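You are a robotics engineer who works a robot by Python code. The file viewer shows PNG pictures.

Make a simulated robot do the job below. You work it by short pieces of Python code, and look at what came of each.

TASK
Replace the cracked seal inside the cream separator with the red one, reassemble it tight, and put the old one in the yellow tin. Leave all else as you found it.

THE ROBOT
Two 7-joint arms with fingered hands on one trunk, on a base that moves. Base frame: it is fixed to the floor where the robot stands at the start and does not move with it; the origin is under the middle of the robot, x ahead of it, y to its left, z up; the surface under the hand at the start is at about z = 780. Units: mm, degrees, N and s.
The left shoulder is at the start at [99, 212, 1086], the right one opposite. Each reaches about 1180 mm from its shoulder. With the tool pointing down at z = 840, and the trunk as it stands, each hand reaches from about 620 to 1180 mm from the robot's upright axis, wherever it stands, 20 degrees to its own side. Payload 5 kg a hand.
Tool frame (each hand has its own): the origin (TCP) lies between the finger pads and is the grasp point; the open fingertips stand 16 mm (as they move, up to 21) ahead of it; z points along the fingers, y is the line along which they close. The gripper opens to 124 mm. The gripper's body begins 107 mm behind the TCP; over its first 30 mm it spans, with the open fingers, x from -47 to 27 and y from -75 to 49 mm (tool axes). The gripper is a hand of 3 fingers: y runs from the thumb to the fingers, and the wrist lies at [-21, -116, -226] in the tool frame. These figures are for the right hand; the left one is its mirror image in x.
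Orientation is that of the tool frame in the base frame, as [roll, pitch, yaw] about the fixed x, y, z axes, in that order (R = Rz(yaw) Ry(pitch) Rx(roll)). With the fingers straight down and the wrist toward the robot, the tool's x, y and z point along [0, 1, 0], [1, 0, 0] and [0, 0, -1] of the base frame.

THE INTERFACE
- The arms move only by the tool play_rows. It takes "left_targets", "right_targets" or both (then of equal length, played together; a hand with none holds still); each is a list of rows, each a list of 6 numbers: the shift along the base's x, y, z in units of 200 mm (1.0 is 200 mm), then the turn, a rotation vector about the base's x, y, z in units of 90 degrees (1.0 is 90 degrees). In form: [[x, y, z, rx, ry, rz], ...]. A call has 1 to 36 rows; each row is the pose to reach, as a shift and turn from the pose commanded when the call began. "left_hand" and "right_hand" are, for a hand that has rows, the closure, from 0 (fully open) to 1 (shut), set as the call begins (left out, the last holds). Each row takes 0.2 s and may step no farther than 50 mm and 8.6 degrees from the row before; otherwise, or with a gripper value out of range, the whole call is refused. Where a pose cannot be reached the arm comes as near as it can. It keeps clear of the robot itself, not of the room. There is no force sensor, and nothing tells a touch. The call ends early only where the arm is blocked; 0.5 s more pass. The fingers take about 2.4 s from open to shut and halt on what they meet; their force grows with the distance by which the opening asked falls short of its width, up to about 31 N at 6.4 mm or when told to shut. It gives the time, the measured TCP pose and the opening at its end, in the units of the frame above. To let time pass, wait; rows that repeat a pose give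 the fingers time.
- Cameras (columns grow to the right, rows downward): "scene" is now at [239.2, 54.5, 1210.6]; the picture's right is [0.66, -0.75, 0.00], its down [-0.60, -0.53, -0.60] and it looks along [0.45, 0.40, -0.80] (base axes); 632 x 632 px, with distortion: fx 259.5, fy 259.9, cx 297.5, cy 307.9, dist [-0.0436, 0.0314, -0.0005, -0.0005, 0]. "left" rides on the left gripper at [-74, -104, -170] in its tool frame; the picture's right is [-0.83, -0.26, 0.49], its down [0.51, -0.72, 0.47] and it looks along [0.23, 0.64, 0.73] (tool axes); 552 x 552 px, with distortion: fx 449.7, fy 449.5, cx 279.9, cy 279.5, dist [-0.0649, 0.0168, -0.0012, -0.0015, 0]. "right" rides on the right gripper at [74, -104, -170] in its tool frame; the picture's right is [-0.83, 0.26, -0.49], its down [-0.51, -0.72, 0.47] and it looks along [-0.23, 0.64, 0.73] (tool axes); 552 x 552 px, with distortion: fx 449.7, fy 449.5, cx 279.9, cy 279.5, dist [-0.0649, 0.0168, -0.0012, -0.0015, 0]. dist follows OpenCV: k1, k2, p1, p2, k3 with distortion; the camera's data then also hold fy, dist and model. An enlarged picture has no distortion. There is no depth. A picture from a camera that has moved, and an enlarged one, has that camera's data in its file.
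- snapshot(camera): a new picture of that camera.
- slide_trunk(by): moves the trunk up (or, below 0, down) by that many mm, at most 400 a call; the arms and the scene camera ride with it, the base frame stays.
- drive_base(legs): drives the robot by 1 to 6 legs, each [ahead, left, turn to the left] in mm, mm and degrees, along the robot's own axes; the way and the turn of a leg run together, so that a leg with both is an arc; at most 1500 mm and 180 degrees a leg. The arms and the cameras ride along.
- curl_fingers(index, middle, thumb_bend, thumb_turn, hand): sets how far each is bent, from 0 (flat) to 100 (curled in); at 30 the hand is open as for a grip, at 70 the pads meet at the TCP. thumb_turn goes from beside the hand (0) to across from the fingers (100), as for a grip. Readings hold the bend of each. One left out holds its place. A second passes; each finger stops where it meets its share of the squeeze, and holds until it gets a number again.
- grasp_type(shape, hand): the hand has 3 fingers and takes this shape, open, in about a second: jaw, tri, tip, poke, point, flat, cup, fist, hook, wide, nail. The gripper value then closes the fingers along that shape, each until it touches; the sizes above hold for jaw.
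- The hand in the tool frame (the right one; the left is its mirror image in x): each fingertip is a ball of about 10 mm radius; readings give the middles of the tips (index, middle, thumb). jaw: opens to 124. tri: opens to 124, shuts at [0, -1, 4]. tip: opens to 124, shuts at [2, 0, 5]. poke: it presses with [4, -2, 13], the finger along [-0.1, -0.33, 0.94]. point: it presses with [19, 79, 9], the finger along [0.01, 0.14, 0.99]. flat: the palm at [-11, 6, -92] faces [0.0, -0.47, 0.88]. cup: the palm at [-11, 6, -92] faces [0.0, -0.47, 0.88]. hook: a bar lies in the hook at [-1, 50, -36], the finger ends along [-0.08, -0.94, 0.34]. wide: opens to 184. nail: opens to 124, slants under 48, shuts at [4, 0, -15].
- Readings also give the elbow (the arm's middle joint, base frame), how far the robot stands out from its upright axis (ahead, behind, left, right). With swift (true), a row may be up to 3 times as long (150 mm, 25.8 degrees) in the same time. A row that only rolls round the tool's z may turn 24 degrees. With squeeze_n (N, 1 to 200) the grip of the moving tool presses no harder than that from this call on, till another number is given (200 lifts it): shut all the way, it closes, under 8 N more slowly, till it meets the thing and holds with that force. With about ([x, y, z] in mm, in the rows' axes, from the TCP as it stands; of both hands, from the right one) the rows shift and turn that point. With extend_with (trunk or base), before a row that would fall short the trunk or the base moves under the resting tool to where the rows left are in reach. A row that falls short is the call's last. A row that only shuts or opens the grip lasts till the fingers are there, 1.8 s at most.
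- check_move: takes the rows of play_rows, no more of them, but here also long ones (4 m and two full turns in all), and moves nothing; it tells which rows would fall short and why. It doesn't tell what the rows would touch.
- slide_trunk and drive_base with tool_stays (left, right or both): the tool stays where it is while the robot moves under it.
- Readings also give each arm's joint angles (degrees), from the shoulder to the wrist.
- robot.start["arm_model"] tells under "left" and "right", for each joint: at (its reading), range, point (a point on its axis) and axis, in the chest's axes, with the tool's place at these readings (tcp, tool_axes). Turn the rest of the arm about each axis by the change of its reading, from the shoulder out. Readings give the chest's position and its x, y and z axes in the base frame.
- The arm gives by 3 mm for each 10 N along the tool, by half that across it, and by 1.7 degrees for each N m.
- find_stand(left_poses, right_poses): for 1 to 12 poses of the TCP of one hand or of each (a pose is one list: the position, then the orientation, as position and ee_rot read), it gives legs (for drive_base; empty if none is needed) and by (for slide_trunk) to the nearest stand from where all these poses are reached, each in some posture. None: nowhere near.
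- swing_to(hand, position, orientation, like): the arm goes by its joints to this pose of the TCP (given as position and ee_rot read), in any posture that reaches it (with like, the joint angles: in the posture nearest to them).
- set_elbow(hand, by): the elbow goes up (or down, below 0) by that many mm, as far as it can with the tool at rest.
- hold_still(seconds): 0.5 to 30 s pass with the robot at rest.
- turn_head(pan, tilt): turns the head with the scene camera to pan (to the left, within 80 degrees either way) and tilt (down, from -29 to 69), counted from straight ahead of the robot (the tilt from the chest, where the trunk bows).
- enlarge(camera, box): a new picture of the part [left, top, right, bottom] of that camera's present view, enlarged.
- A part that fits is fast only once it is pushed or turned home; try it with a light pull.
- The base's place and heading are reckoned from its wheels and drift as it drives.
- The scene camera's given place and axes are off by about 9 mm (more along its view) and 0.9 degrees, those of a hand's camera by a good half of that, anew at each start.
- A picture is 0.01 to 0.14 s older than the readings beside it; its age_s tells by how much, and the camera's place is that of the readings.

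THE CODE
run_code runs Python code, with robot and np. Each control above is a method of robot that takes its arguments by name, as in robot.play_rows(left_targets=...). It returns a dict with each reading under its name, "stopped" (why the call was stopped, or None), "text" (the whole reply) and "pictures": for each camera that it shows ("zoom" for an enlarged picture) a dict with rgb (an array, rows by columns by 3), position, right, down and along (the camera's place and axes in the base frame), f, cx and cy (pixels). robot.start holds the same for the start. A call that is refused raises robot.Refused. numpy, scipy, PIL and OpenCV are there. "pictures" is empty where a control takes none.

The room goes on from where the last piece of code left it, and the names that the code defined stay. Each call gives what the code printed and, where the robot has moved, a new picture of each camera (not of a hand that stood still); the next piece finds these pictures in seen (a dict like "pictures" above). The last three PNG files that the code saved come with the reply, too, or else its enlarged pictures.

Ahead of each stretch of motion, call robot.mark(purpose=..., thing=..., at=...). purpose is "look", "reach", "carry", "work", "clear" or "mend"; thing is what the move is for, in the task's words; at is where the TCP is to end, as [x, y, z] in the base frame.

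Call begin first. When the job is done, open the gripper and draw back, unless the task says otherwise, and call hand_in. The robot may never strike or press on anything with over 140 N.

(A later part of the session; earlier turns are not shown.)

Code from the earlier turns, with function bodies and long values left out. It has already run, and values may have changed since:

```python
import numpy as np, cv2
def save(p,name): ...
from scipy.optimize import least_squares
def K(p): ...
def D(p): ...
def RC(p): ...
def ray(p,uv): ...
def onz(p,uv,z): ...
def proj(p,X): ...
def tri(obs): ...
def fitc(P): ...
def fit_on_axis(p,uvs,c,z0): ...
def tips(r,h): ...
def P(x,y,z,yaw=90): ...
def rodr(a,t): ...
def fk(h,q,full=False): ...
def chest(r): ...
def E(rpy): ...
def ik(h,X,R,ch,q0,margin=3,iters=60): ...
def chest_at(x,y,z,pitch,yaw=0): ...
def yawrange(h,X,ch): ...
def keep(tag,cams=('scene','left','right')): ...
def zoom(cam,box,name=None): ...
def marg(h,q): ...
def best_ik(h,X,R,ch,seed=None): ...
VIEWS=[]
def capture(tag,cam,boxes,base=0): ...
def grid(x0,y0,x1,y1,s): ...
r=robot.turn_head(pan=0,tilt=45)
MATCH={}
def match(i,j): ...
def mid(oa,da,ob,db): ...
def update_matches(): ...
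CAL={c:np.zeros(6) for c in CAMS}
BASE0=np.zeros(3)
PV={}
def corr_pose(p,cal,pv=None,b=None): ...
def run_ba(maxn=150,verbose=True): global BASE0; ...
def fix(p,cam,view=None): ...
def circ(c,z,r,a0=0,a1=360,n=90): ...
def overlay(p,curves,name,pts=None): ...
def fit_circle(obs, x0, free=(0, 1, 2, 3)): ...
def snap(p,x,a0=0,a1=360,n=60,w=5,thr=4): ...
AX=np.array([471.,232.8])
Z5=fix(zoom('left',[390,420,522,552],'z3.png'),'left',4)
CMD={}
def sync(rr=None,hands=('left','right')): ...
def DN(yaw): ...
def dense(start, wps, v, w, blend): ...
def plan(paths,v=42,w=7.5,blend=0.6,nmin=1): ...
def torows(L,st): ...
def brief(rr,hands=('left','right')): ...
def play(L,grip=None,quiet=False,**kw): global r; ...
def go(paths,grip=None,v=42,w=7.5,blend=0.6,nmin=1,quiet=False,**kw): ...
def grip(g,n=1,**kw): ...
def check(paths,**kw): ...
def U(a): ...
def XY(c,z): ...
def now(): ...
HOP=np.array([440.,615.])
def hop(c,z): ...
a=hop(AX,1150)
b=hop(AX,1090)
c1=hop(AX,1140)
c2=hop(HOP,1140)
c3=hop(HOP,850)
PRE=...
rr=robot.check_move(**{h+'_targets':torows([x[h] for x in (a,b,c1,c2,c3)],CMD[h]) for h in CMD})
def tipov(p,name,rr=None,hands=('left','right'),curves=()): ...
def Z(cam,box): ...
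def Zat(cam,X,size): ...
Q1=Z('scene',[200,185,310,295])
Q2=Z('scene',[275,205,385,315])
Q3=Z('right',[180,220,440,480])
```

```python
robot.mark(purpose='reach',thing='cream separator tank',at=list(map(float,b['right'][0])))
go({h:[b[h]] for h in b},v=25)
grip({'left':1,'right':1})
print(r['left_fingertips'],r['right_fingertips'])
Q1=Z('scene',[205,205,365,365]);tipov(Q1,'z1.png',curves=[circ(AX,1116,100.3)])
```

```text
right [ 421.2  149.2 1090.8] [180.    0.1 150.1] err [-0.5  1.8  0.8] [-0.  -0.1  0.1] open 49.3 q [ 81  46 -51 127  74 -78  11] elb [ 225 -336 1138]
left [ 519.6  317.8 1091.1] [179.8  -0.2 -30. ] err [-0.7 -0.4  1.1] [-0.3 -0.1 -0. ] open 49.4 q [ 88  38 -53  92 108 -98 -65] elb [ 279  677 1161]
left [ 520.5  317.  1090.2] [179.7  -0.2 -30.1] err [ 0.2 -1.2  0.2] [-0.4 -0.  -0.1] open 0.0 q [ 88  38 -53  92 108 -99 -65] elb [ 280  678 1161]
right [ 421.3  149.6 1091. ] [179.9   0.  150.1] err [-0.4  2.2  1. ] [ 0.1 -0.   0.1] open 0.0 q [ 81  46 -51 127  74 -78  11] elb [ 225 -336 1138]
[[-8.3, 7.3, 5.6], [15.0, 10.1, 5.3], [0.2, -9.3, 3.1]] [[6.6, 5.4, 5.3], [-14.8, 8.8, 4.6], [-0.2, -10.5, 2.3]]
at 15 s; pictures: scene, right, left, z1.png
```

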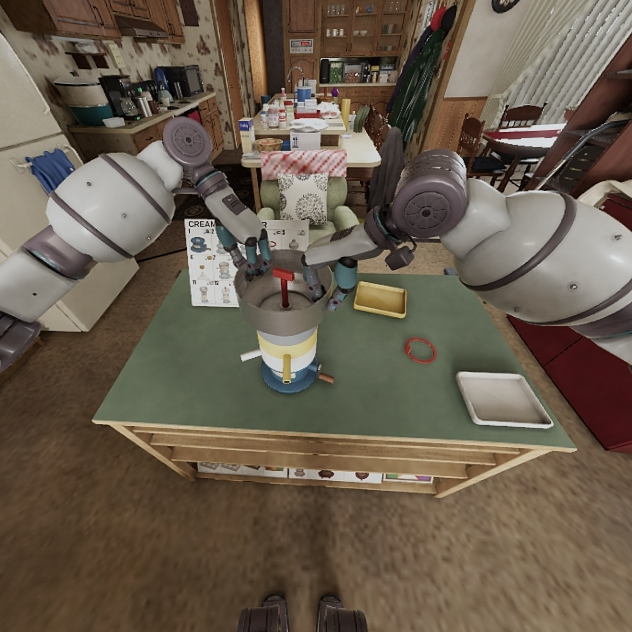

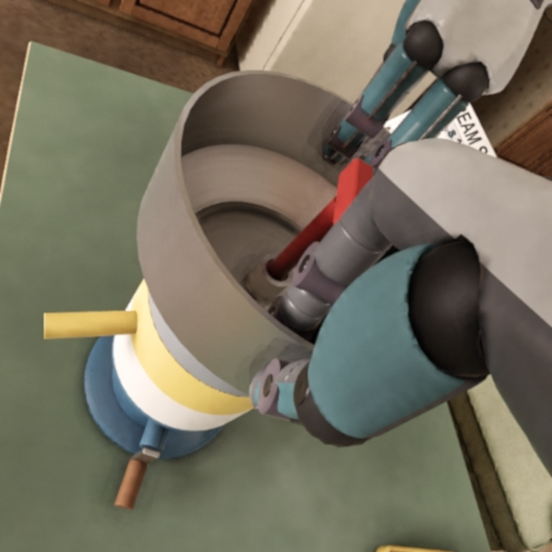

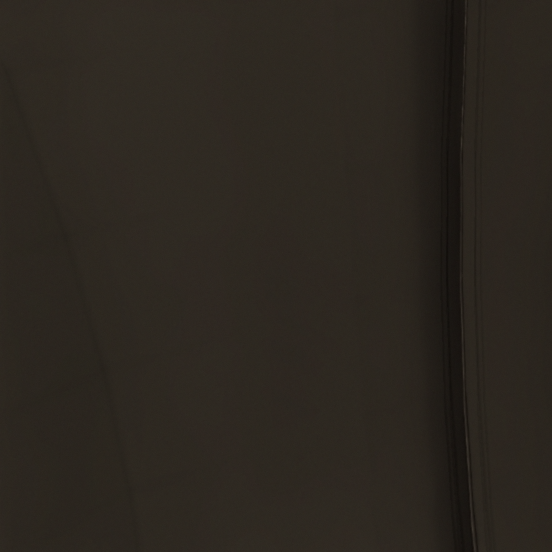

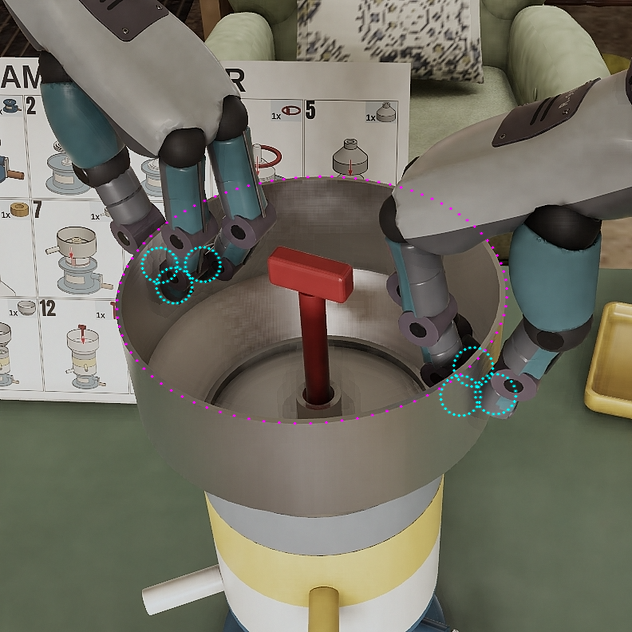

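```python
robot.mark(purpose='carry',thing='cream separator tank',at=list(map(float,c3['right'][0])))
go({h:[c1[h]] for h in b},v=14)
print(r['left_fingertips'],r['right_fingertips'])
Q1=Z('scene',[205,205,365,365]);tipov(Q1,'z1.png',curves=[circ(AX,1166,100.3),circ(AX,1016.5,74.5)])
Q2=Z('right',[30,200,330,500]);save(Q2,'z2.png')
```

```text
right [ 422.3  149.  1139.5] [179.7   0.  150. ] err [ 0.6  1.6 -0.5] [ 0.3 -0.2 -0. ] open 0.0 q [ 86  44 -49 126  78 -82  12] elb [ 243 -328 1157]
left [ 521.5  316.2 1140.2] [179.7  -0.2 -30.2] err [ 1.2 -2.   0.2] [-0.4 -0.  -0.2] open 0.0 q [  92   37  -52   92  110 -101  -62] elb [ 291  671 1186]
[[-8.3, 7.3, 5.6], [16.1, 10.1, 5.5], [0.2, -9.3, 3.1]] [[9.2, 6.4, 5.6], [-15.2, 8.1, 4.5], [0.7, -10.6, 4.5]]
at 17 s; pictures: scene, right, left, z1.png, z2.png
```

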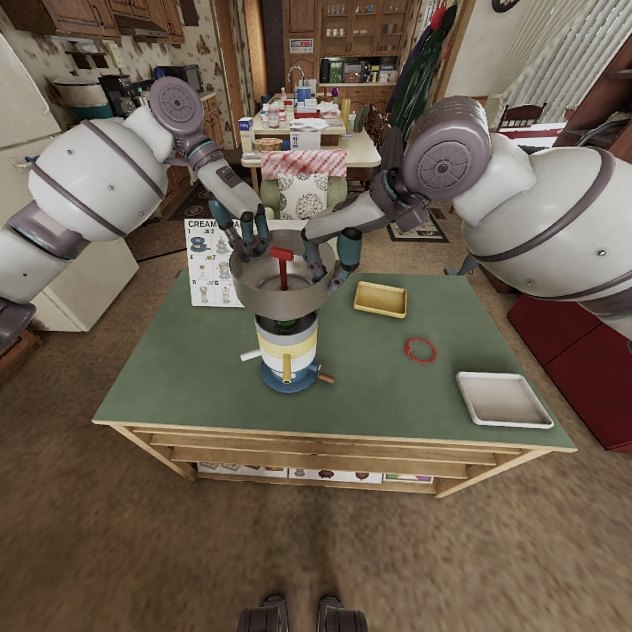

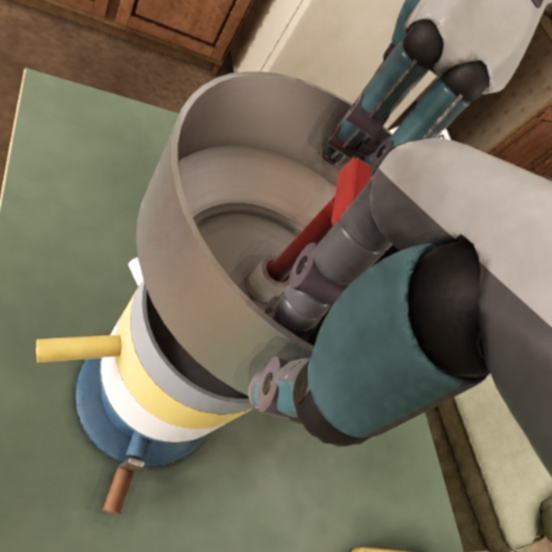

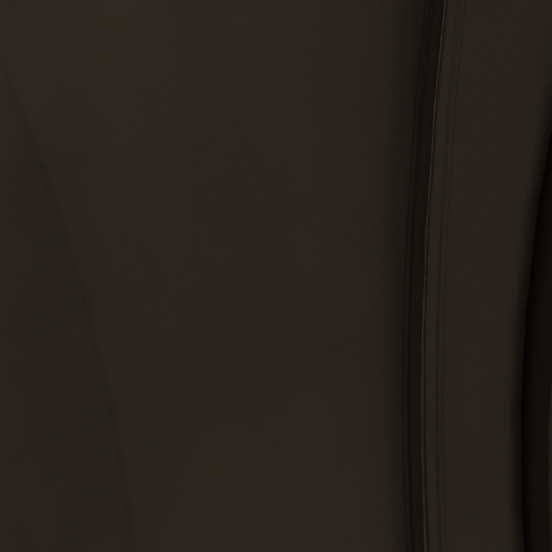

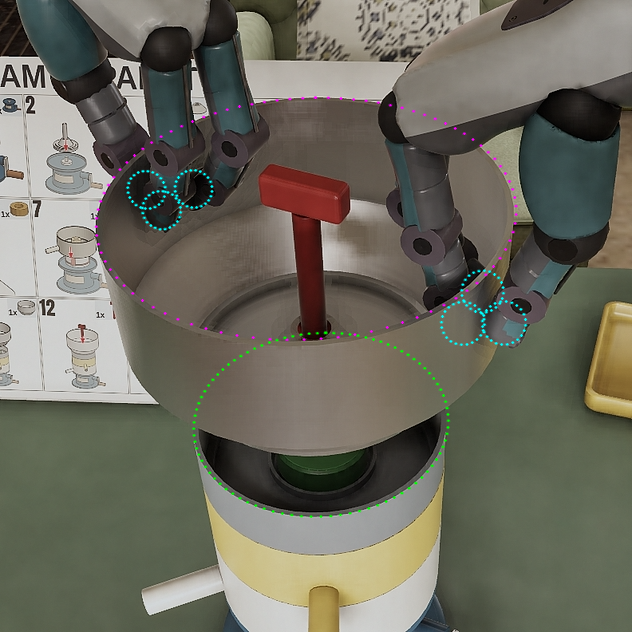

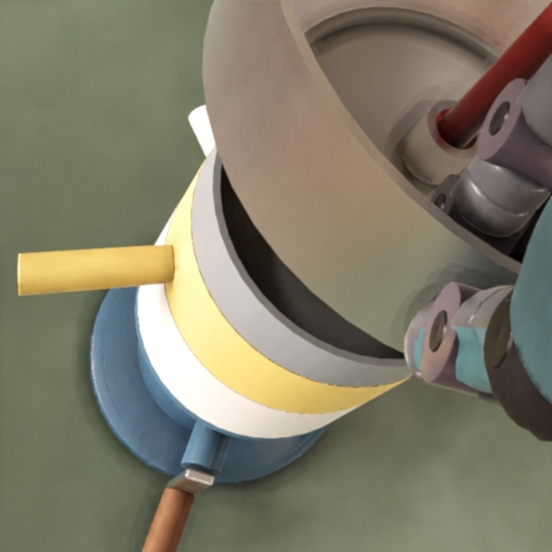

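```python
def fit_circle3(obs,x0,fixr=True,free=None):
    # x=[cx,cy,z,r,tiltx,tilty]; plane normal=(tx,ty,1)
    x0=np.array(list(x0)+[0,0][:6-len(x0)],float);free=free or ([0,1,2,4,5] if fixr else [0,1,2,3,4,5])
    rays=[(np.array(p['position']),np.array([ray(p,u) for u in uv])) for p,uv in obs if len(uv)]
    def res(v):
        x=x0.copy();x[free]=v;n=np.array([np.tan(np.radians(x[4])),np.tan(np.radians(x[5])),1]);out=[]
        for o,d in rays:
            Pp=o+d*(((x[:3]-o)@n)/(d@n))[:,None];out.append(np.linalg.norm(Pp-x[:3],axis=1)-x[3])
        return np.concatenate(out)
    s=least_squares(res,x0[free],loss='soft_l1',f_scale=0.3);x=x0.copy();x[free]=s.x
    return x,round(float(np.median(np.abs(s.fun))),2)
Q3=Z('right',[120,60,420,360])
x=[471,232.8,1164,100.3]
print(fit_circle3([(Q1,snap(Q1,x,w=5,n=120)),(Q3,snap(Q3,x,w=8,n=120))],x))
Q4=Z('scene',[255,295,320,360]);overlay(Q4,[circ(AX,1016.5,74.5),circ(AX,1056,68),circ(AX,1097,100.3)],'z1.png')
overlay(Q3,[circ(AX,1164,100.3)],'z2.png')
for rad in (60,65,68,70): print(rad,fit_circle([(Q1,[(272,449),(300,455),(325,456),(350,453),(380,446)])],[*AX,1056,rad],free=(2,)))
```

```text
(array([ 471.4,  233.6, 1164.3,  100.3,   -0.9,    0.2]), 0.41)
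60 (array([ 471. ,  232.8, 1048.2,   60. ]), 0.7092647680100015)
65 (array([ 471. ,  232.8, 1053.8,   65. ]), 0.7203431348980729)
68 (array([ 471. ,  232.8, 1057.2,   68. ]), 0.7466555839192921)
70 (array([ 471. ,  232.8, 1059.4,   70. ]), 0.7614388670815373)
at 17 s; pictures: z1.png, z2.png
```

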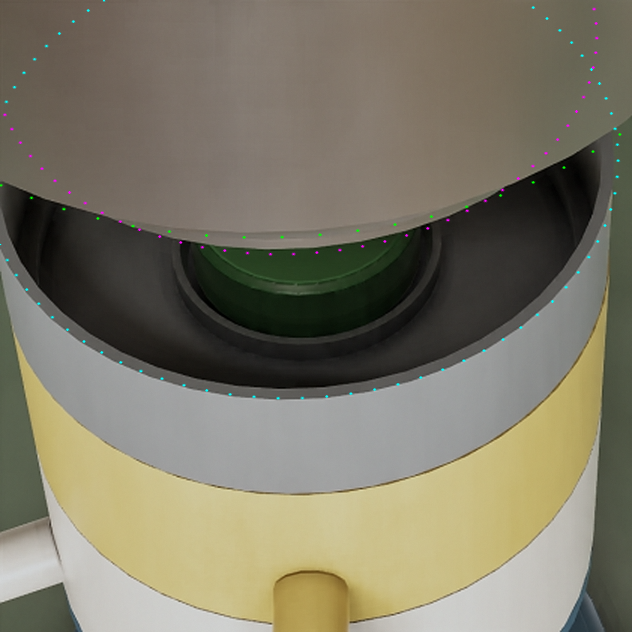

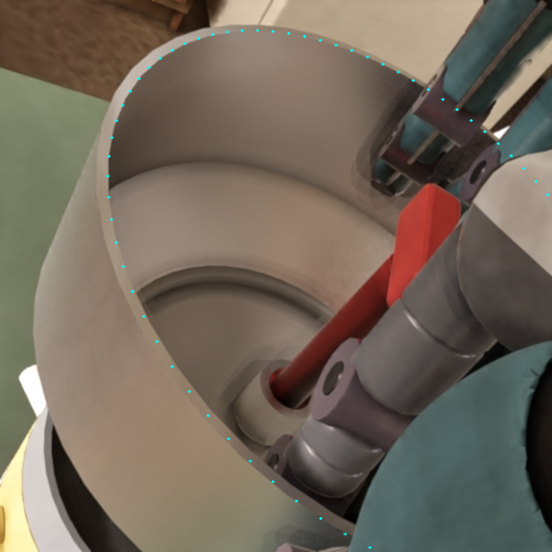

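```python
def simarm(h,L,q0=None):
    q=np.array(q0 if q0 is not None else r[h+'_joint angles']);ch=chest(r);out=[]
    for X,R in L:
        q,e=ik(h,X,R,ch,q,margin=2);_,_,pts,_=fk(h,q,True);out.append((q,e,pts@ch[1].T+ch[0]))
    return out
def clear_cyl(pts,c,rad,top):
    w,el=pts[5],pts[3];best=1e9
    for s,rr_ in((0,50),(60,50),(130,75),(180,80),(230,65),(300,55),(440,60)):
        p=w+(el-w)/np.linalg.norm(el-w)*s;dx=max(np.linalg.norm(p[:2]-c)-rad,0);dz=max(p[2]-top,0);best=min(best,np.hypot(dx,dz)-rr_)
    return best
mid1=AX+(HOP-AX)*0.55
W=[hop(mid1,1140),hop(AX+(HOP-AX)*0.9,1060),hop(HOP,960),hop(HOP,868)]
L=plan({h:[x[h] for x in W] for h in b},v=38)
for q,e,pts in simarm('right',L['right'])[::2]: print(q,round(e,1),pts[5],pts[3],round(clear_cyl(pts,AX,75,1017)))
```

```text
[ 86.   43.3 -49.7 126.   77.8 -82.3  13.5] 0.1 [ 381.5   46.1 1365.6] [ 247.7 -322.  1158.3] 304
[ 88.4  35.4 -53.6 124.9  73.  -84.   19.6] 0.0 [ 376.1  112.8 1365.6] [ 289.1 -267.4 1155.3] 267
[ 90.7  26.6 -57.6 122.1  68.1 -85.4  25.1] 0.0 [ 370.   187.7 1365.5] [ 326.4 -200.6 1156.5] 228
[ 91.9  18.4 -61.6 118.1  63.2 -85.6  29. ] 0.0 [ 364.2  259.9 1355.8] [ 349.5 -135.  1155.2] 196
[ 90.6  11.9 -66.2 113.7  57.3 -83.6  31.1] 0.0 [ 358.9  324.6 1319. ] [ 355.7  -80.3 1138.9] 156
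[ 88.5   6.4 -70.5 108.5  51.8 -80.8  32.1] 0.0 [ 354.3  381.5 1274.3] [ 352.8  -33.4 1118.9] 119
[ 84.5   4.4 -75.  104.6  46.3 -76.1  31.9] 0.0 [ 352.   410.1 1206.1] [ 338.5  -16.1 1085.6] 69
[ 80.1   4.5 -78.8 101.1  41.5 -70.8  31. ] 0.0 [ 351.3  418.7 1133. ] [ 320.   -15.8 1051.4] 21
[ 77.8   4.8 -80.6  99.2  39.2 -67.8  30.4] 0.1 [ 351.2  418.7 1093.6] [ 309.3  -18.5 1034.2] 1
at 17 s; pictures: none, as the robot has not moved
```

```python
def hop(c,z,t=0): return {'right':(XY(c,z)+98.6*U(240+t),DN(150+t)),'left':(XY(c,z)+98.6*U(60+t),DN(-30+t))}
for H,t in [((410,610),0),((410,610),-15),((410,610),-25),((400,590),-20)]:
    H=np.array(H,float)
    W=[hop(AX+(H-AX)*0.55,1140,t*.5),hop(AX+(H-AX)*0.9,1060,t*.9),hop(H,960,t),hop(H,855,t)]
    L=plan({h:[x[h] for x in W] for h in b},v=38)
    sr=simarm('right',L['right']);sl=simarm('left',L['left'])
    print(H,t,min(round(clear_cyl(p,AX,75,1017)) for q,e,p in sr),sr[-1][0],sl[-1][0],max(e for q,e,p in sl),min(marg('left',q) for q,e,p in sl))
```

```text
[410. 610.] 0 12 [ 76.6   5.7 -82.6 102.5  36.5 -68.4  33.6] [  66.7   62.6  -50.8   77.6  106.4  -97.2 -110.4] 0.10586903481974806 6.132532468198789
[410. 610.] -15 40 [ 77.9   2.1 -87.2 104.   27.6 -76.6  54.6] [  76.6   58.8  -62.6   73.8  105.3 -102.4 -121.9] 0.09029594587150606 2.0
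[410. 610.] -25 59 [ 79.2  -1.3 -90.  103.3  24.4 -83.   67.1] [  85.9   57.1  -76.4   72.5  107.4 -102.4 -129.9] 0.31488975619150983 2.0
[400. 590.] -20 52 [ 78.    2.7 -88.9 107.3  25.1 -80.8  61.6] [  78.2   58.2  -65.5   76.9  105.3 -102.5 -122.7] 0.3828077985069142 2.0
at 17 s; pictures: none, as the robot has not moved
```

```python
HOP=np.array([405.,600.]);HT=-15
def hop_path(stations):
    # dense stations so both hands stay rigid with each other
    W=[]
    for (c0,z0,t0),(c1_,z1,t1) in zip(stations[:-1],stations[1:]):
        for s in np.linspace(0,1,5)[1:]: W.append(hop(c0+(c1_-c0)*s,z0+(z1-z0)*s,t0+(t1-t0)*s))
    return W
def plan_obj(c0,z0,t0,st,v=38,blend=0.6):
    CMD['obj']=(XY(c0,z0),DN(t0))
    Lo=plan({'obj':[(XY(s[0],s[1]),DN(s[2]))+tuple(s[3:]) for s in st]},v=v,blend=blend)['obj'];del CMD['obj']
    out={'left':[],'right':[]}
    for X,R in Lo:
        t=np.degrees(np.arctan2(R[1,0],R[0,0]));hp=hop(X[:2],X[2],t)
        for h in out: out[h].append(hp[h])
    return out
L=plan_obj(AX,1140,0,[(AX+(HOP-AX)*0.55,1140,0),(AX+(HOP-AX)*0.9,1060,-5),(HOP,960,-13),(HOP,872,HT,30)])
rr=robot.check_move(**{h+'_targets':torows(L[h],CMD[h]) for h in L});print(len(L['left']),rr['text'])
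sr=simarm('right',L['right']);print([round(clear_cyl(p,AX,75,1017)) for q,e,p in sr])
if 'every row is in reach' in rr['text']:
    robot.mark(purpose='carry',thing='cream separator tank',at=list(map(float,hop(HOP,855,HT)['right'][0])))
    play(L)
    Q1=Zat('scene',XY(HOP,840),130);tipov(Q1,'z1.png',curves=[circ(HOP,896,100.3),circ(HOP,772,68)])
```

```text
17 every row is in reach
left fingertips at the last pose, as now bent (base frame): [[463.0, 670.0, 867.0], [478.0, 651.0, 867.0], [480.0, 676.0, 869.0]]
right fingertips at the last pose, as now bent (base frame): [[333.0, 542.0, 866.0], [352.0, 527.0, 867.0], [327.0, 524.0, 868.0]]
[304, 287, 268, 249, 230, 214, 196, 175, 156, 138, 118, 96, 79, 65, 53, 47, 46]
left [474.1 670.1 873.2] [-180.    -0.1  -45.2] err [-0.6  0.4  1.2] [-0.1 -0.1 -0.2] open 0.0 q [  74   59  -57   77  104 -105 -119] elb [ 136  803 1142]
right [335.8 533.7 874.3] [-179.9    0.   135. ] err [0.5 3.4 2.3] [-0.1  0.1  0. ] open 0.0 q [ 77   2 -85 106  28 -80  53] elb [ 307    0 1023]
at 21 s; pictures: scene, right, left, z1.png
```

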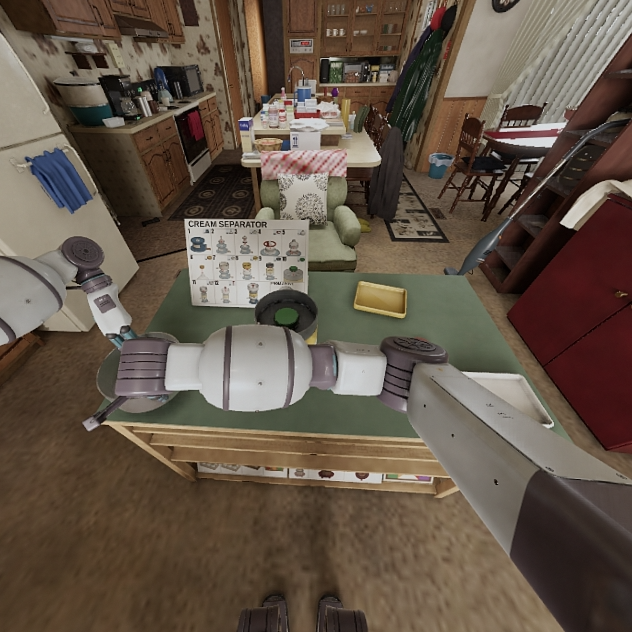

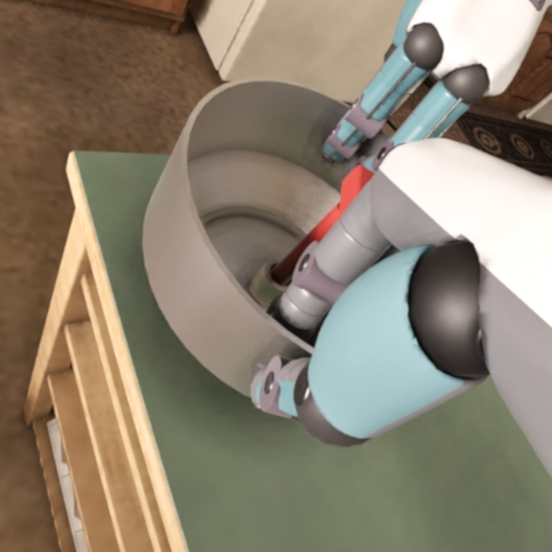

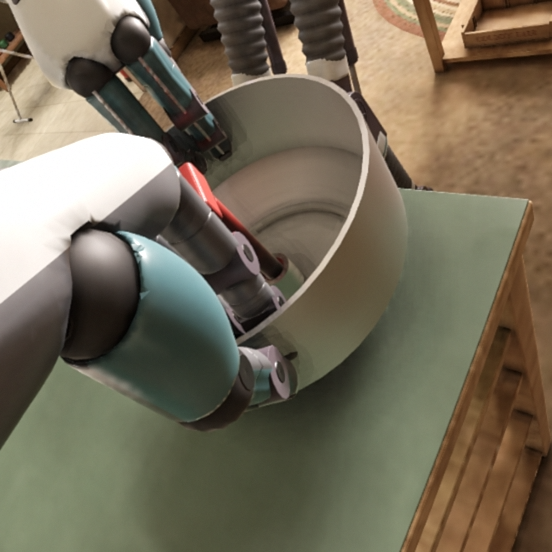

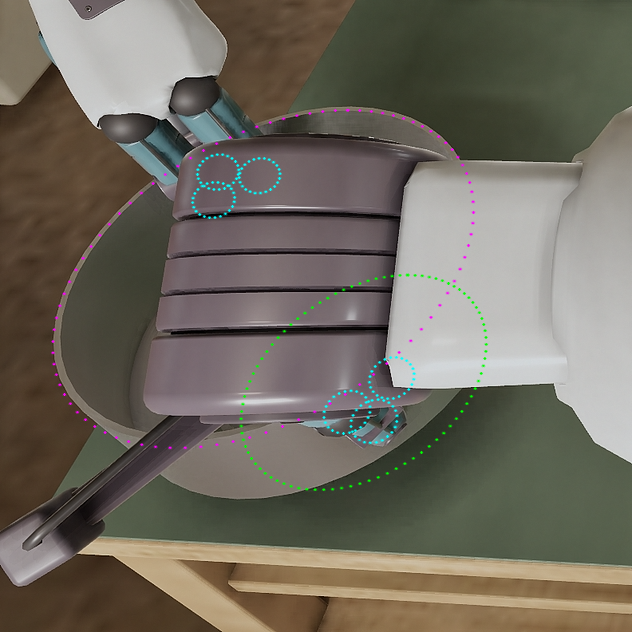

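```python
play(plan_obj(HOP,872,HT,[(HOP,852,HT)],v=7))
print(r['left_fingertips'],r['right_fingertips'])
Q2=Z('right',[120,60,420,360]);Q3=Z('left',[150,50,450,350])
x=[*HOP,879,100.3]
overlay(Q2,[circ(HOP,879,100.3)],'z1.png');overlay(Q3,[circ(HOP,879,100.3)],'z2.png')
```

```text
left [473.2 668.9 859.4] [-179.8   -0.1  -45.1] err [-1.5 -0.8  7.4] [ 0.1 -0.2 -0.1] open 0.0 q [  73   58  -57   76  103 -104 -120] elb [ 136  799 1139]
right [335.5 533.5 859.6] [179.7   0.  135. ] err [0.2 3.2 7.6] [ 0.2 -0.2  0. ] open 0.0 q [ 76   3 -86 105  27 -78  53] elb [ 299   -2 1023]
[[-8.4, 6.3, 5.2], [16.3, 8.6, 4.9], [0.9, -8.9, 4.0]] [[7.7, 6.7, 5.0], [-16.2, 7.7, 4.0], [0.1, -9.0, 2.9]]
at 22 s; pictures: scene, right, left, z1.png, z2.png
```

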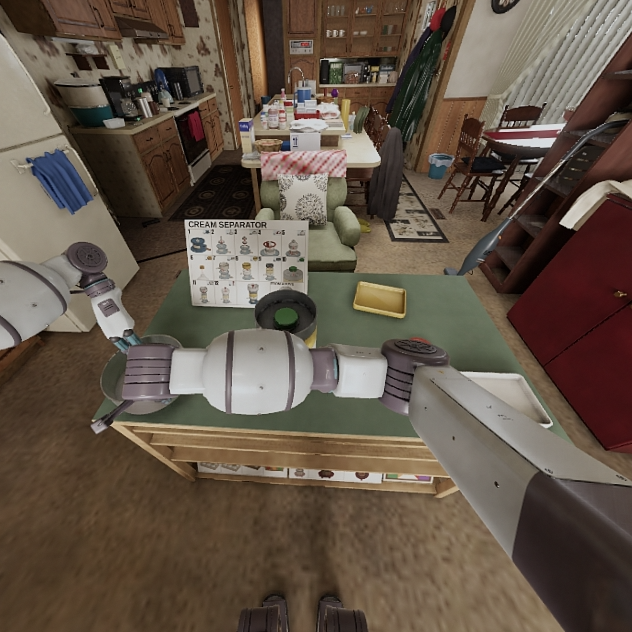

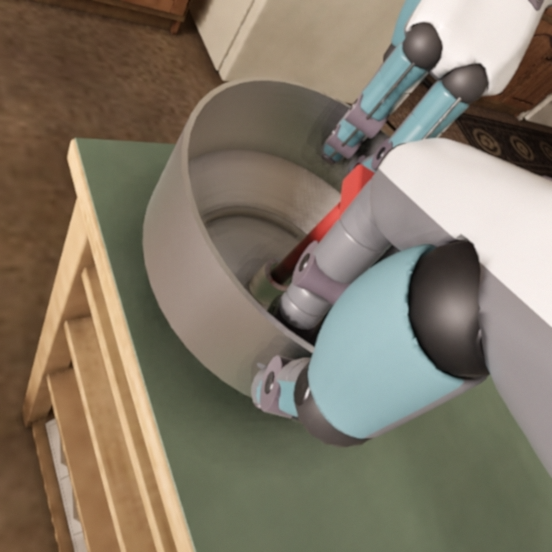

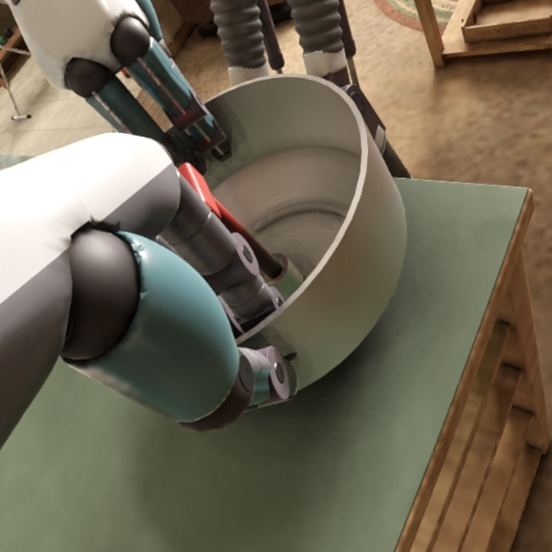

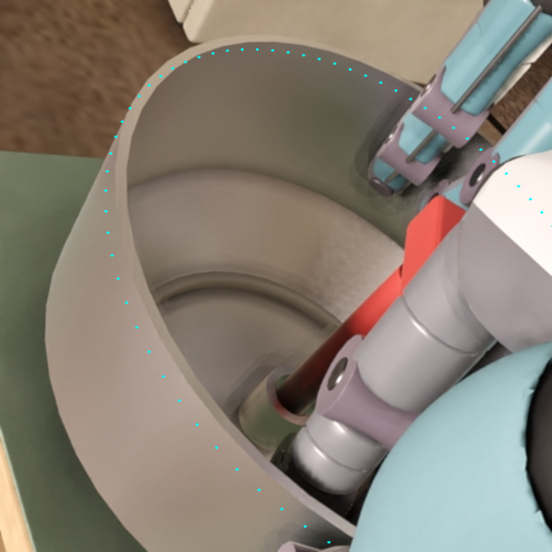

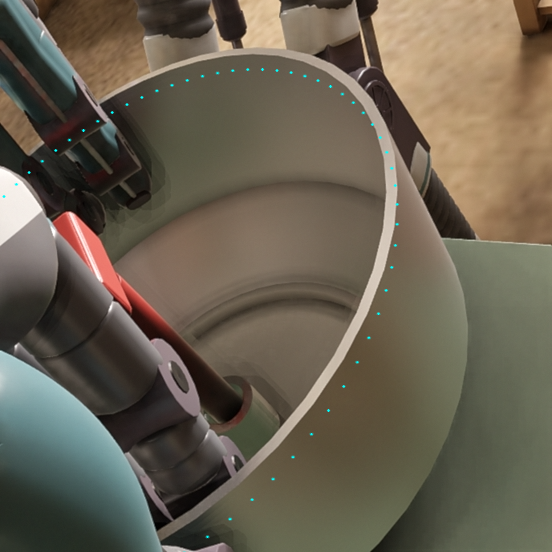

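```python
Q4=Z('left',[430,130,552,252]);save(Q4,'z1.png')
Q5=Z('right',[20,90,142,212]);save(Q5,'z2.png')
oR=[(420,79),(340,49),(260,36),(200,45),(150,78),(120,130),(114,190),(125,260),(150,330),(200,408),(260,470),(320,518)]
oL=[(110,98),(170,68),(250,48),(320,58),(370,100),(393,160),(396,220),(375,310),(330,390),(260,470),(200,515)]
print('R',fit_circle([(Q2,oR)],[*HOP,884,100.3],free=(0,1,2)))
print('L',fit_circle([(Q3,oL)],[*HOP,884,100.3],free=(0,1,2)))
print('both',fit_circle([(Q2,oR),(Q3,oL)],[*HOP,884,100.3]))
HOPREAD=r
print(r['text'])
```

```text
R (array([403.8, 597.9, 886.8, 100.3]), 0.3710238470259739)
L (array([399.6, 600.2, 882.2, 100.3]), 0.6972333061382727)
both (array([403.8, 601.4, 884.9, 100. ]), 1.1234576643846168)
clock: 22.0
left_position: [473.2, 668.9, 859.4]
left_ee_rot: [-179.8, -0.1, -45.1]
left_opening: 0.0
left_shape: jaw
left_bend: [70.0, 70.0, 70.0, 100.0]
left_fingertips: [[-8.4, 6.3, 5.2], [16.3, 8.6, 4.9], [0.9, -8.9, 4.0]]
left_joint angles: [73.0, 58.4, -57.1, 76.0, 103.4, -103.7, -119.9]
left_elbow: [136.4, 799.2, 1139.0]
right_position: [335.5, 533.5, 859.6]
right_ee_rot: [179.7, 0.0, 135.0]
right_opening: 0.0
right_shape: jaw
right_bend: [70.0, 70.0, 70.0, 100.0]
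right_fingertips: [[7.7, 6.7, 5.0], [-16.2, 7.7, 4.0], [0.1, -9.0, 2.9]]
right_joint angles: [76.2, 2.8, -85.6, 105.4, 26.6, -77.8, 53.1]
right_elbow: [298.6, -2.4, 1022.9]
left joints allow a turn about the tool's z of: [60.0, -270.0]
right joints allow a turn about the tool's z of: [60.0, -190.0]
trunk travel left (down, up): [-485.0, 78.0]
robot x, y, heading: [-146.0, 196.8, -0.4]
stands out: [774.0, 260.0, 693.0, 288.0]
chest position: [-112.2, 197.2, 1305.0]
chest axes: [[0.9306, -0.0009, -0.3661], [0.0014, 1.0, 0.0012], [0.3661, -0.0016, 0.9306]]
head pan, tilt: [0.1, 44.9]
at 22 s; pictures: z1.png, z2.png
```

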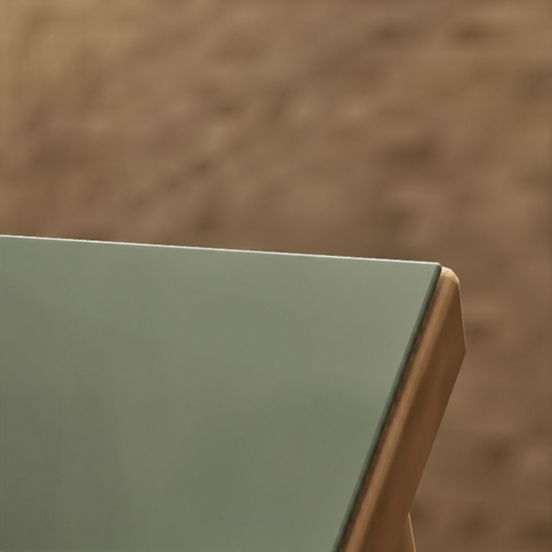

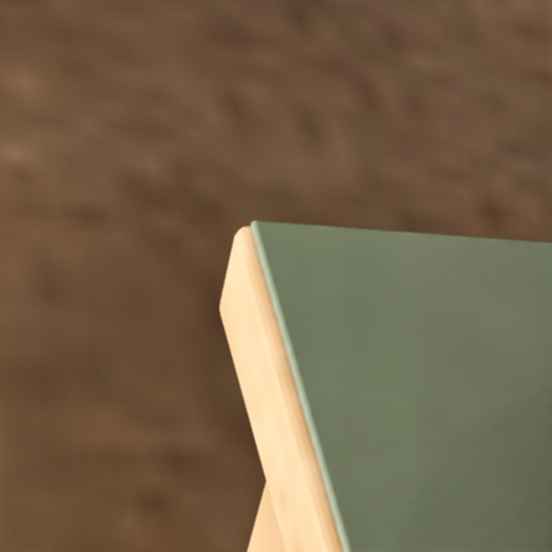

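```python
PTS={'corner':[('left',Q4,(439,263)),('right',Q5,(254,221))]}
print(tri([(Q4,(439,263)),(Q5,(254,221)),(Z5,(268,391))]))
robot.mark(purpose='clear',thing='cream separator tank',at=list(map(float,hop(HOP,940,HT)['right'][0])))
hp=hop(HOP,858.5,HT)
play({h:[hp[h]] for h in hp},{'left':0.62,'right':0.62})
hp=hop(HOP,950,HT)
P2={'right':[(hp['right'][0],DN(135),30),(np.array([370,480,1070]),DN(138)),(np.array([440,320,1110]),DN(146)),(XY(AX,1085),DN(150))],
    'left':[(hp['left'][0],DN(-45),30),(np.array([500,640,1060]),DN(0)),(np.array([520,560,1080]),DN(60))]}
rr=check(P2)
if 'every row is in reach' in rr['text']:
    robot.mark(purpose='reach',thing='grey float chamber',at=[471,233,1085])
    go(P2)
    r=robot.grasp_type(shape='wide',hand='right');print(r['right_fingertips'],r['right_opening'],r['right_bend'])
    Q1=Zat('scene',XY(AX,1060),170);tipov(Q1,'z1.png',hands=['right'],curves=[circ(AX,1016.5,74.5)])
```

```text
(array([309.6, 743.1, 781.7]), [array([-12.2,  16.6]), array([  8.1, -12.6]), array([ 7. , 13.8])])
right [335.4 532.3 859.6] [-179.9    0.2  135.1] err [0.1 2.  1.1] [-0.2 -0.1  0.1] open 1.1 q [ 76   3 -86 106  27 -78  53] elb [ 299   -4 1021]
left [472.9 669.3 859.1] [-179.9    0.   -45.2] err [-1.8 -0.4  0.6] [ 0.1 -0.1 -0.2] open 0.7 q [  73   59  -57   76  103 -104 -120] elb [ 137  803 1139]
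19 rows: every row is in reach
left fingertips at the last pose, as now bent (base frame): [[524.0, 548.0, 1075.0], [537.0, 569.0, 1075.0], [508.0, 567.0, 1077.0]]
right fingertips at the last pose, as now bent (base frame): [[469.0, 246.0, 1080.0], [490.0, 236.0, 1081.0], [464.0, 223.0, 1082.0]]
right [ 469.6  236.4 1085.2] [179.9  -0.2 150.1] err [-1.4  3.6  0.2] [0.2 0.1 0.1] open 47.4 q [ 86  34 -58 117  69 -78  13] elb [ 288 -256 1134]
left [ 516.9  558.5 1080.5] [-179.8    0.2   59.9] err [-3.1 -1.5  0.5] [-0.1  0.3 -0.1] open 48.0 q [ 81  74 -53 113  82 -63   6] elb [  56  860 1236]
[[9.1, 100.1, -17.7], [-16.3, 98.7, -15.6], [-1.4, -102.4, -16.6]] 176.5 [16.0, 18.0, 0.0, 100.0]
at 28 s; pictures: scene, right, left, z1.png
```

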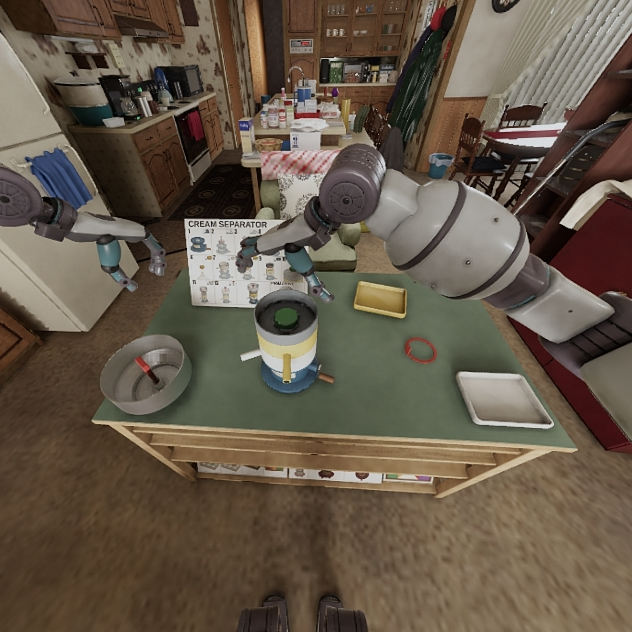

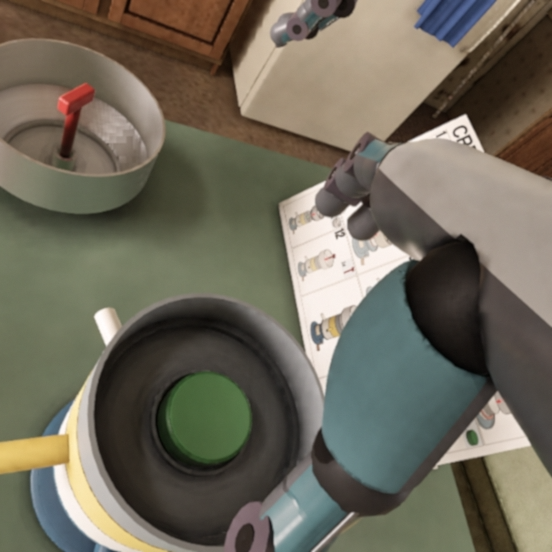

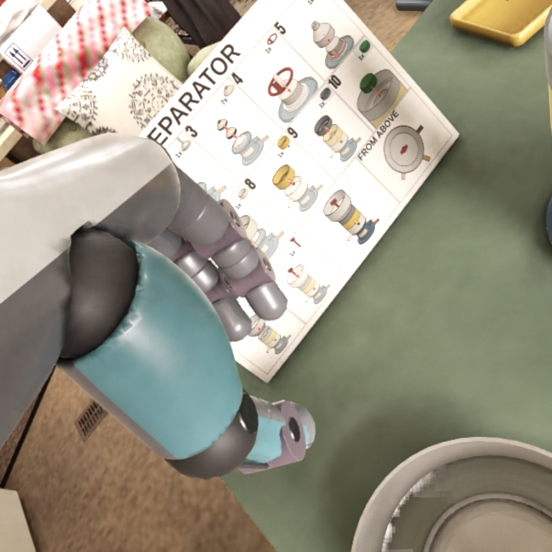

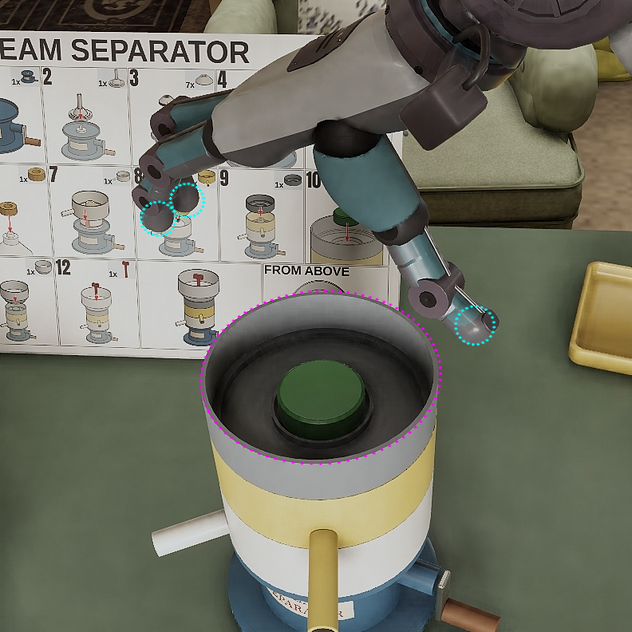

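```python
capture('g','left',grid(0,0,552,368,184),base=1)['r']=r
capture('g','right',grid(184,0,552,500,184),base=1)['r']=r
capture('g','scene',grid(0,0,400,240,160)+grid(170,200,410,400,110),base=1)['r']=r
update_matches()
for k in list(MATCH):
    if 6 in k and k!=(0,6): MATCH[k]=MATCH[k][:0]
print({k:len(v) for k,v in MATCH.items() if k[1]>=8})
run_ba()
Q1=Zat('scene',XY(AX,1000),90);Q2=Z('right',[60,275,337,552]);Q3=Zat('scene',XY(HOP,860),120);Q4=Z('right',[0,20,200,220]);Q5=Z('left',[340,340,552,552])
x=[*AX,1016.5,74.5]
for n,ob in (('s',[(Q1,snap(Q1,x,w=5))]),('r',[(Q2,snap(Q2,x,w=5))]),('b',[(Q1,snap(Q1,x,w=5)),(Q2,snap(Q2,x,w=5))])): print(n,fit_circle(ob,x,free=(0,1,2)))
x=[404,601,885,100.3]
for n,q in (('s',Q3),('r',Q4),('l',Q5)): print(n,fit_circle([(q,snap(q,x,w=6,n=120))],x,free=(0,1)))
overlay(Q1,[circ(AX,1016.5,74.5)],'z1.png');overlay(Q2,[circ(AX,1016.5,74.5)],'z2.png');overlay(Q3,[circ(x,885,100.3)],'z3.png')
```

```text
{(0, 8): 405, (0, 9): 51, (0, 10): 538, (1, 8): 503, (1, 9): 137, (1, 10): 364, (2, 8): 242, (2, 9): 3, (2, 10): 126, (3, 8): 569, (3, 9): 74, (3, 10): 2448, (4, 8): 140, (4, 9): 169, (4, 10): 346, (5, 8): 745, (5, 9): 123, (5, 10): 403, (6, 8): 0, (6, 9): 0, (6, 10): 0, (7, 8): 627, (7, 9): 67, (7, 10): 2184, (8, 9): 103, (8, 10): 386, (9, 10): 46}
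scene [ 0.73  0.13  4.67 -0.52 -0.91  0.32] +- [0.77 1.55 1.75 0.06 0.09 0.1 ]
left [ 3.79  1.77 -6.65 -0.5  -0.01  0.02] +- [1.43 1.38 1.67 0.08 0.08 0.1 ]
right [ 1.04 -0.21 -2.78 -0.79  0.24  0.2 ] +- [1.11 1.14 1.65 0.08 0.08 0.1 ]
base [-1.28  2.04  0.  ]
[[-0.15  0.47 -0.19  0.01 -0.04  0.06]
 [ 0.25  0.08 -0.1   0.08  0.05  0.04]
 [-0.12 -0.54 -0.15 -0.03  0.04 -0.01]
 [-0.06 -0.15 -0.02  0.02  0.01 -0.02]
 [-0.33 -0.84 -0.5  -0.1   0.    0.02]
 [ 0.06  0.73  0.33  0.   -0.05  0.  ]
 [ 0.05  0.09  0.09  0.01  0.04  0.05]
 [-0.05 -0.08  0.01  0.01  0.01 -0.02]
 [ 0.29  0.61  0.6   0.   -0.04 -0.05]
 [ 0.15 -0.15 -0.23 -0.03 -0.01 -0.08]
 [-0.1  -0.23  0.15  0.02  0.02 -0.02]]
med [(0, 1, 0.13), (0, 2, 0.24), (0, 3, 0.22), (0, 4, 0.21), (0, 5, 0.23), (1, 2, 0.2), (1, 3, 0.2), (1, 4, 0.1), (1, 5, 0.22), (2, 3, 0.15), (2, 5, 0.12), (3, 4, 0.14), (3, 5, 0.16), (4, 5, 0.16), (0, 6, 0.68), (0, 7, 0.08), (1, 7, 0.18), (2, 7, 0.11), (3, 7, 0.1), (4, 7, 0.2), (5, 7, 0.17), (0, 8, 0.13), (0, 9, 0.38), (0, 10, 0.15), (1, 8, 0.15), (1, 9, 0.33), (1, 10, 0.18), (2, 8, 0.12), (2, 10, 0.15), (3, 8, 0.17), (3, 9, 0.21), (3, 10, 0.06), (4, 8, 0.12), (4, 9, 0.63), (4, 10, 0.12), (5, 8, 0.11), (5, 9, 0.26), (5, 10, 0.16), (7, 8, 0.11), (7, 9, 0.31), (7, 10, 0.09), (8, 9, 0.34), (8, 10, 0.14), (9, 10, 0.27)]
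s (array([ 474.7,  232.9, 1012.8,   74.5]), 0.6730528969144274)
r (array([ 470.7,  232.8, 1016.1,   74.5]), 0.406275220253292)
b (array([ 470.9,  232.9, 1016.1,   74.5]), 0.589618206819587)
s (array([405.9, 600.6, 885. , 100.3]), 0.2748952590308349)
r (array([404.3, 602.4, 885. , 100.3]), 0.11846313390039143)
l (array([404. , 601.1, 885. , 100.3]), 0.7478782108894606)
at 28 s; pictures: z1.png, z2.png, z3.png
```

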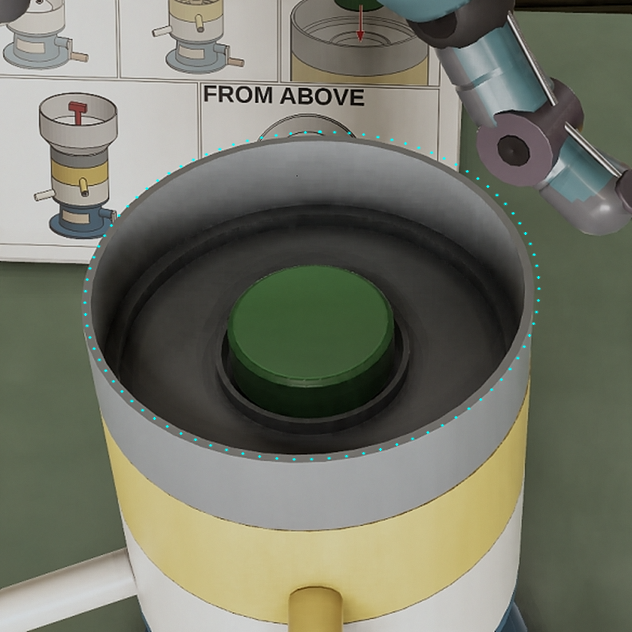

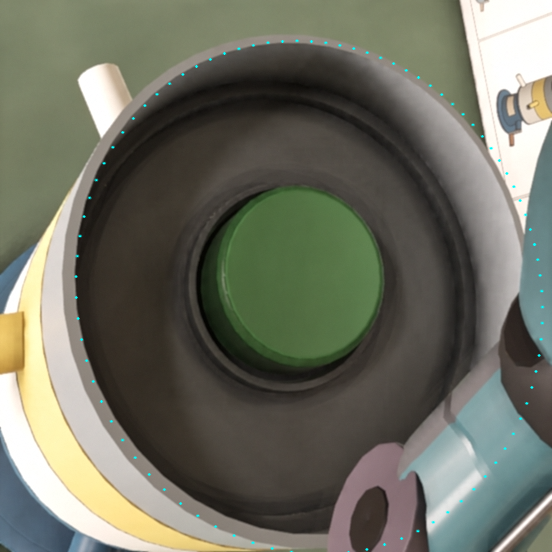

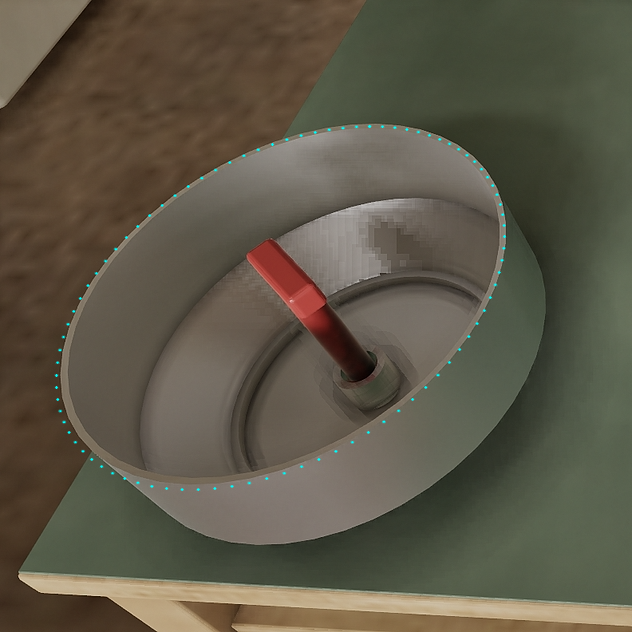

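```python
def fix(p,cam,view=None):
    p=p.get('raw',p)
    o,R=corr_pose(p,CAL[cam],PV.get(view) if view is not None else None,BASE0 if (view is not None and VIEWS[view]['base']==0) else None)
    q=dict(p);q.update(position=o,right=R[:,0],down=R[:,1],along=R[:,2],raw=p,cam=cam);return q
T1=Z('left',[200,260,340,400]);tipov(T1,'z1.png',hands=['left'])
T2=Z('scene',[105,235,180,310]);tipov(T2,'z2.png',hands=['left'])
T3=Z('right',[290,160,400,270]);tipov(T3,'z3.png',hands=['right'])
print(proj(T1,tips(r,'left')),proj(T2,tips(r,'left')),proj(T3,tips(r,'right')))
```

```text
[[262.9 168.7]
 [122.5 257.5]
 [350.  661.9]] [[457.  307.9]
 [403.3 285.5]
 [230.  432. ]] [[ 207.4  226.6]
 [ 365.2  359.6]
 [-282.1 2411.2]]
at 28 s; pictures: z1.png, z2.png, z3.png
```

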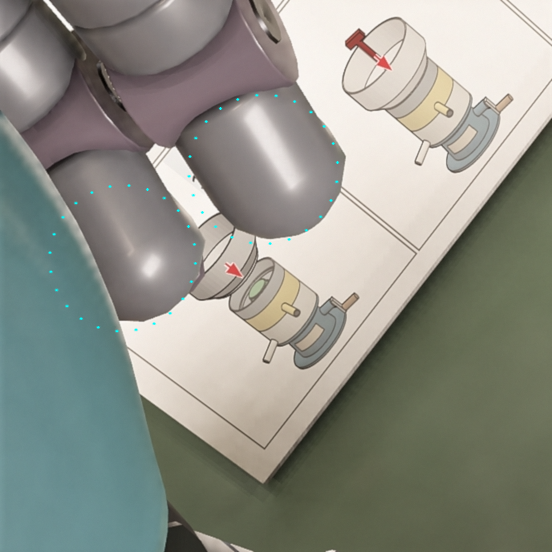

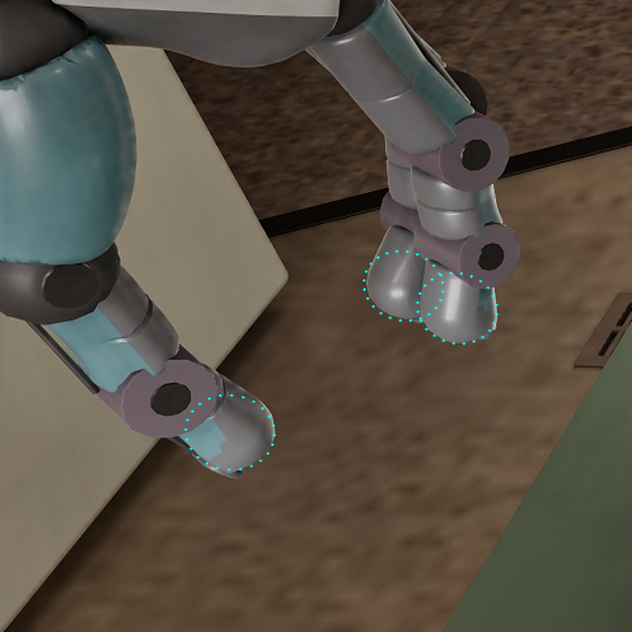

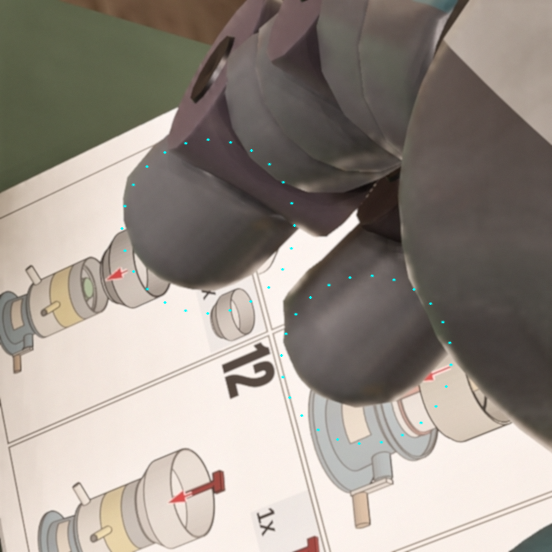

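```python
def rebias(h,d): CMD[h]=(CMD[h][0]+np.array(d,float),CMD[h][1])
rebias('right',[-0.3,2.4,0.3]);rebias('left',[-1.8,-0.6,0.6])
robot.mark(purpose='reach',thing='grey float chamber',at=[471,233,1002])
go({'right':[(XY(AX,1030),DN(150)),(XY(AX,1002),DN(150),16)]},v=30)
grip({'right':1},squeeze_n=22)
print(r['right_fingertips'],r['right_bend'],tips(r,'right'))
Q1=Zat('scene',XY(AX,1020),130);tipov(Q1,'z1.png',hands=['right'],curves=[circ(AX,1016,74.3)])
```

```text
right [ 472.   231.5 1000.5] [180.   -0.2 149.9] err [ 1.  -1.3 -1.5] [ 0.1  0.2 -0.1] open 184.1 q [ 79  35 -60 116  63 -73  10] elb [ 261 -264 1090]
right [ 472.3  231.8 1000.9] [180.   -0.2 149.9] err [ 1.3 -1.  -1.1] [ 0.1  0.2 -0.1] open 156.3 q [ 79  35 -60 116  63 -73  10] elb [ 262 -265 1093]
[[9.7, 84.2, -3.6], [-15.5, 77.1, 2.4], [-0.1, -96.2, -11.6]] [25.0, 27.0, 0.0, 100.0] [[ 506.1  309.5 1004.5]
 [ 524.4  290.7  998.4]
 [ 424.2  148.5 1012.5]]
at 32 s; pictures: scene, right, z1.png
```

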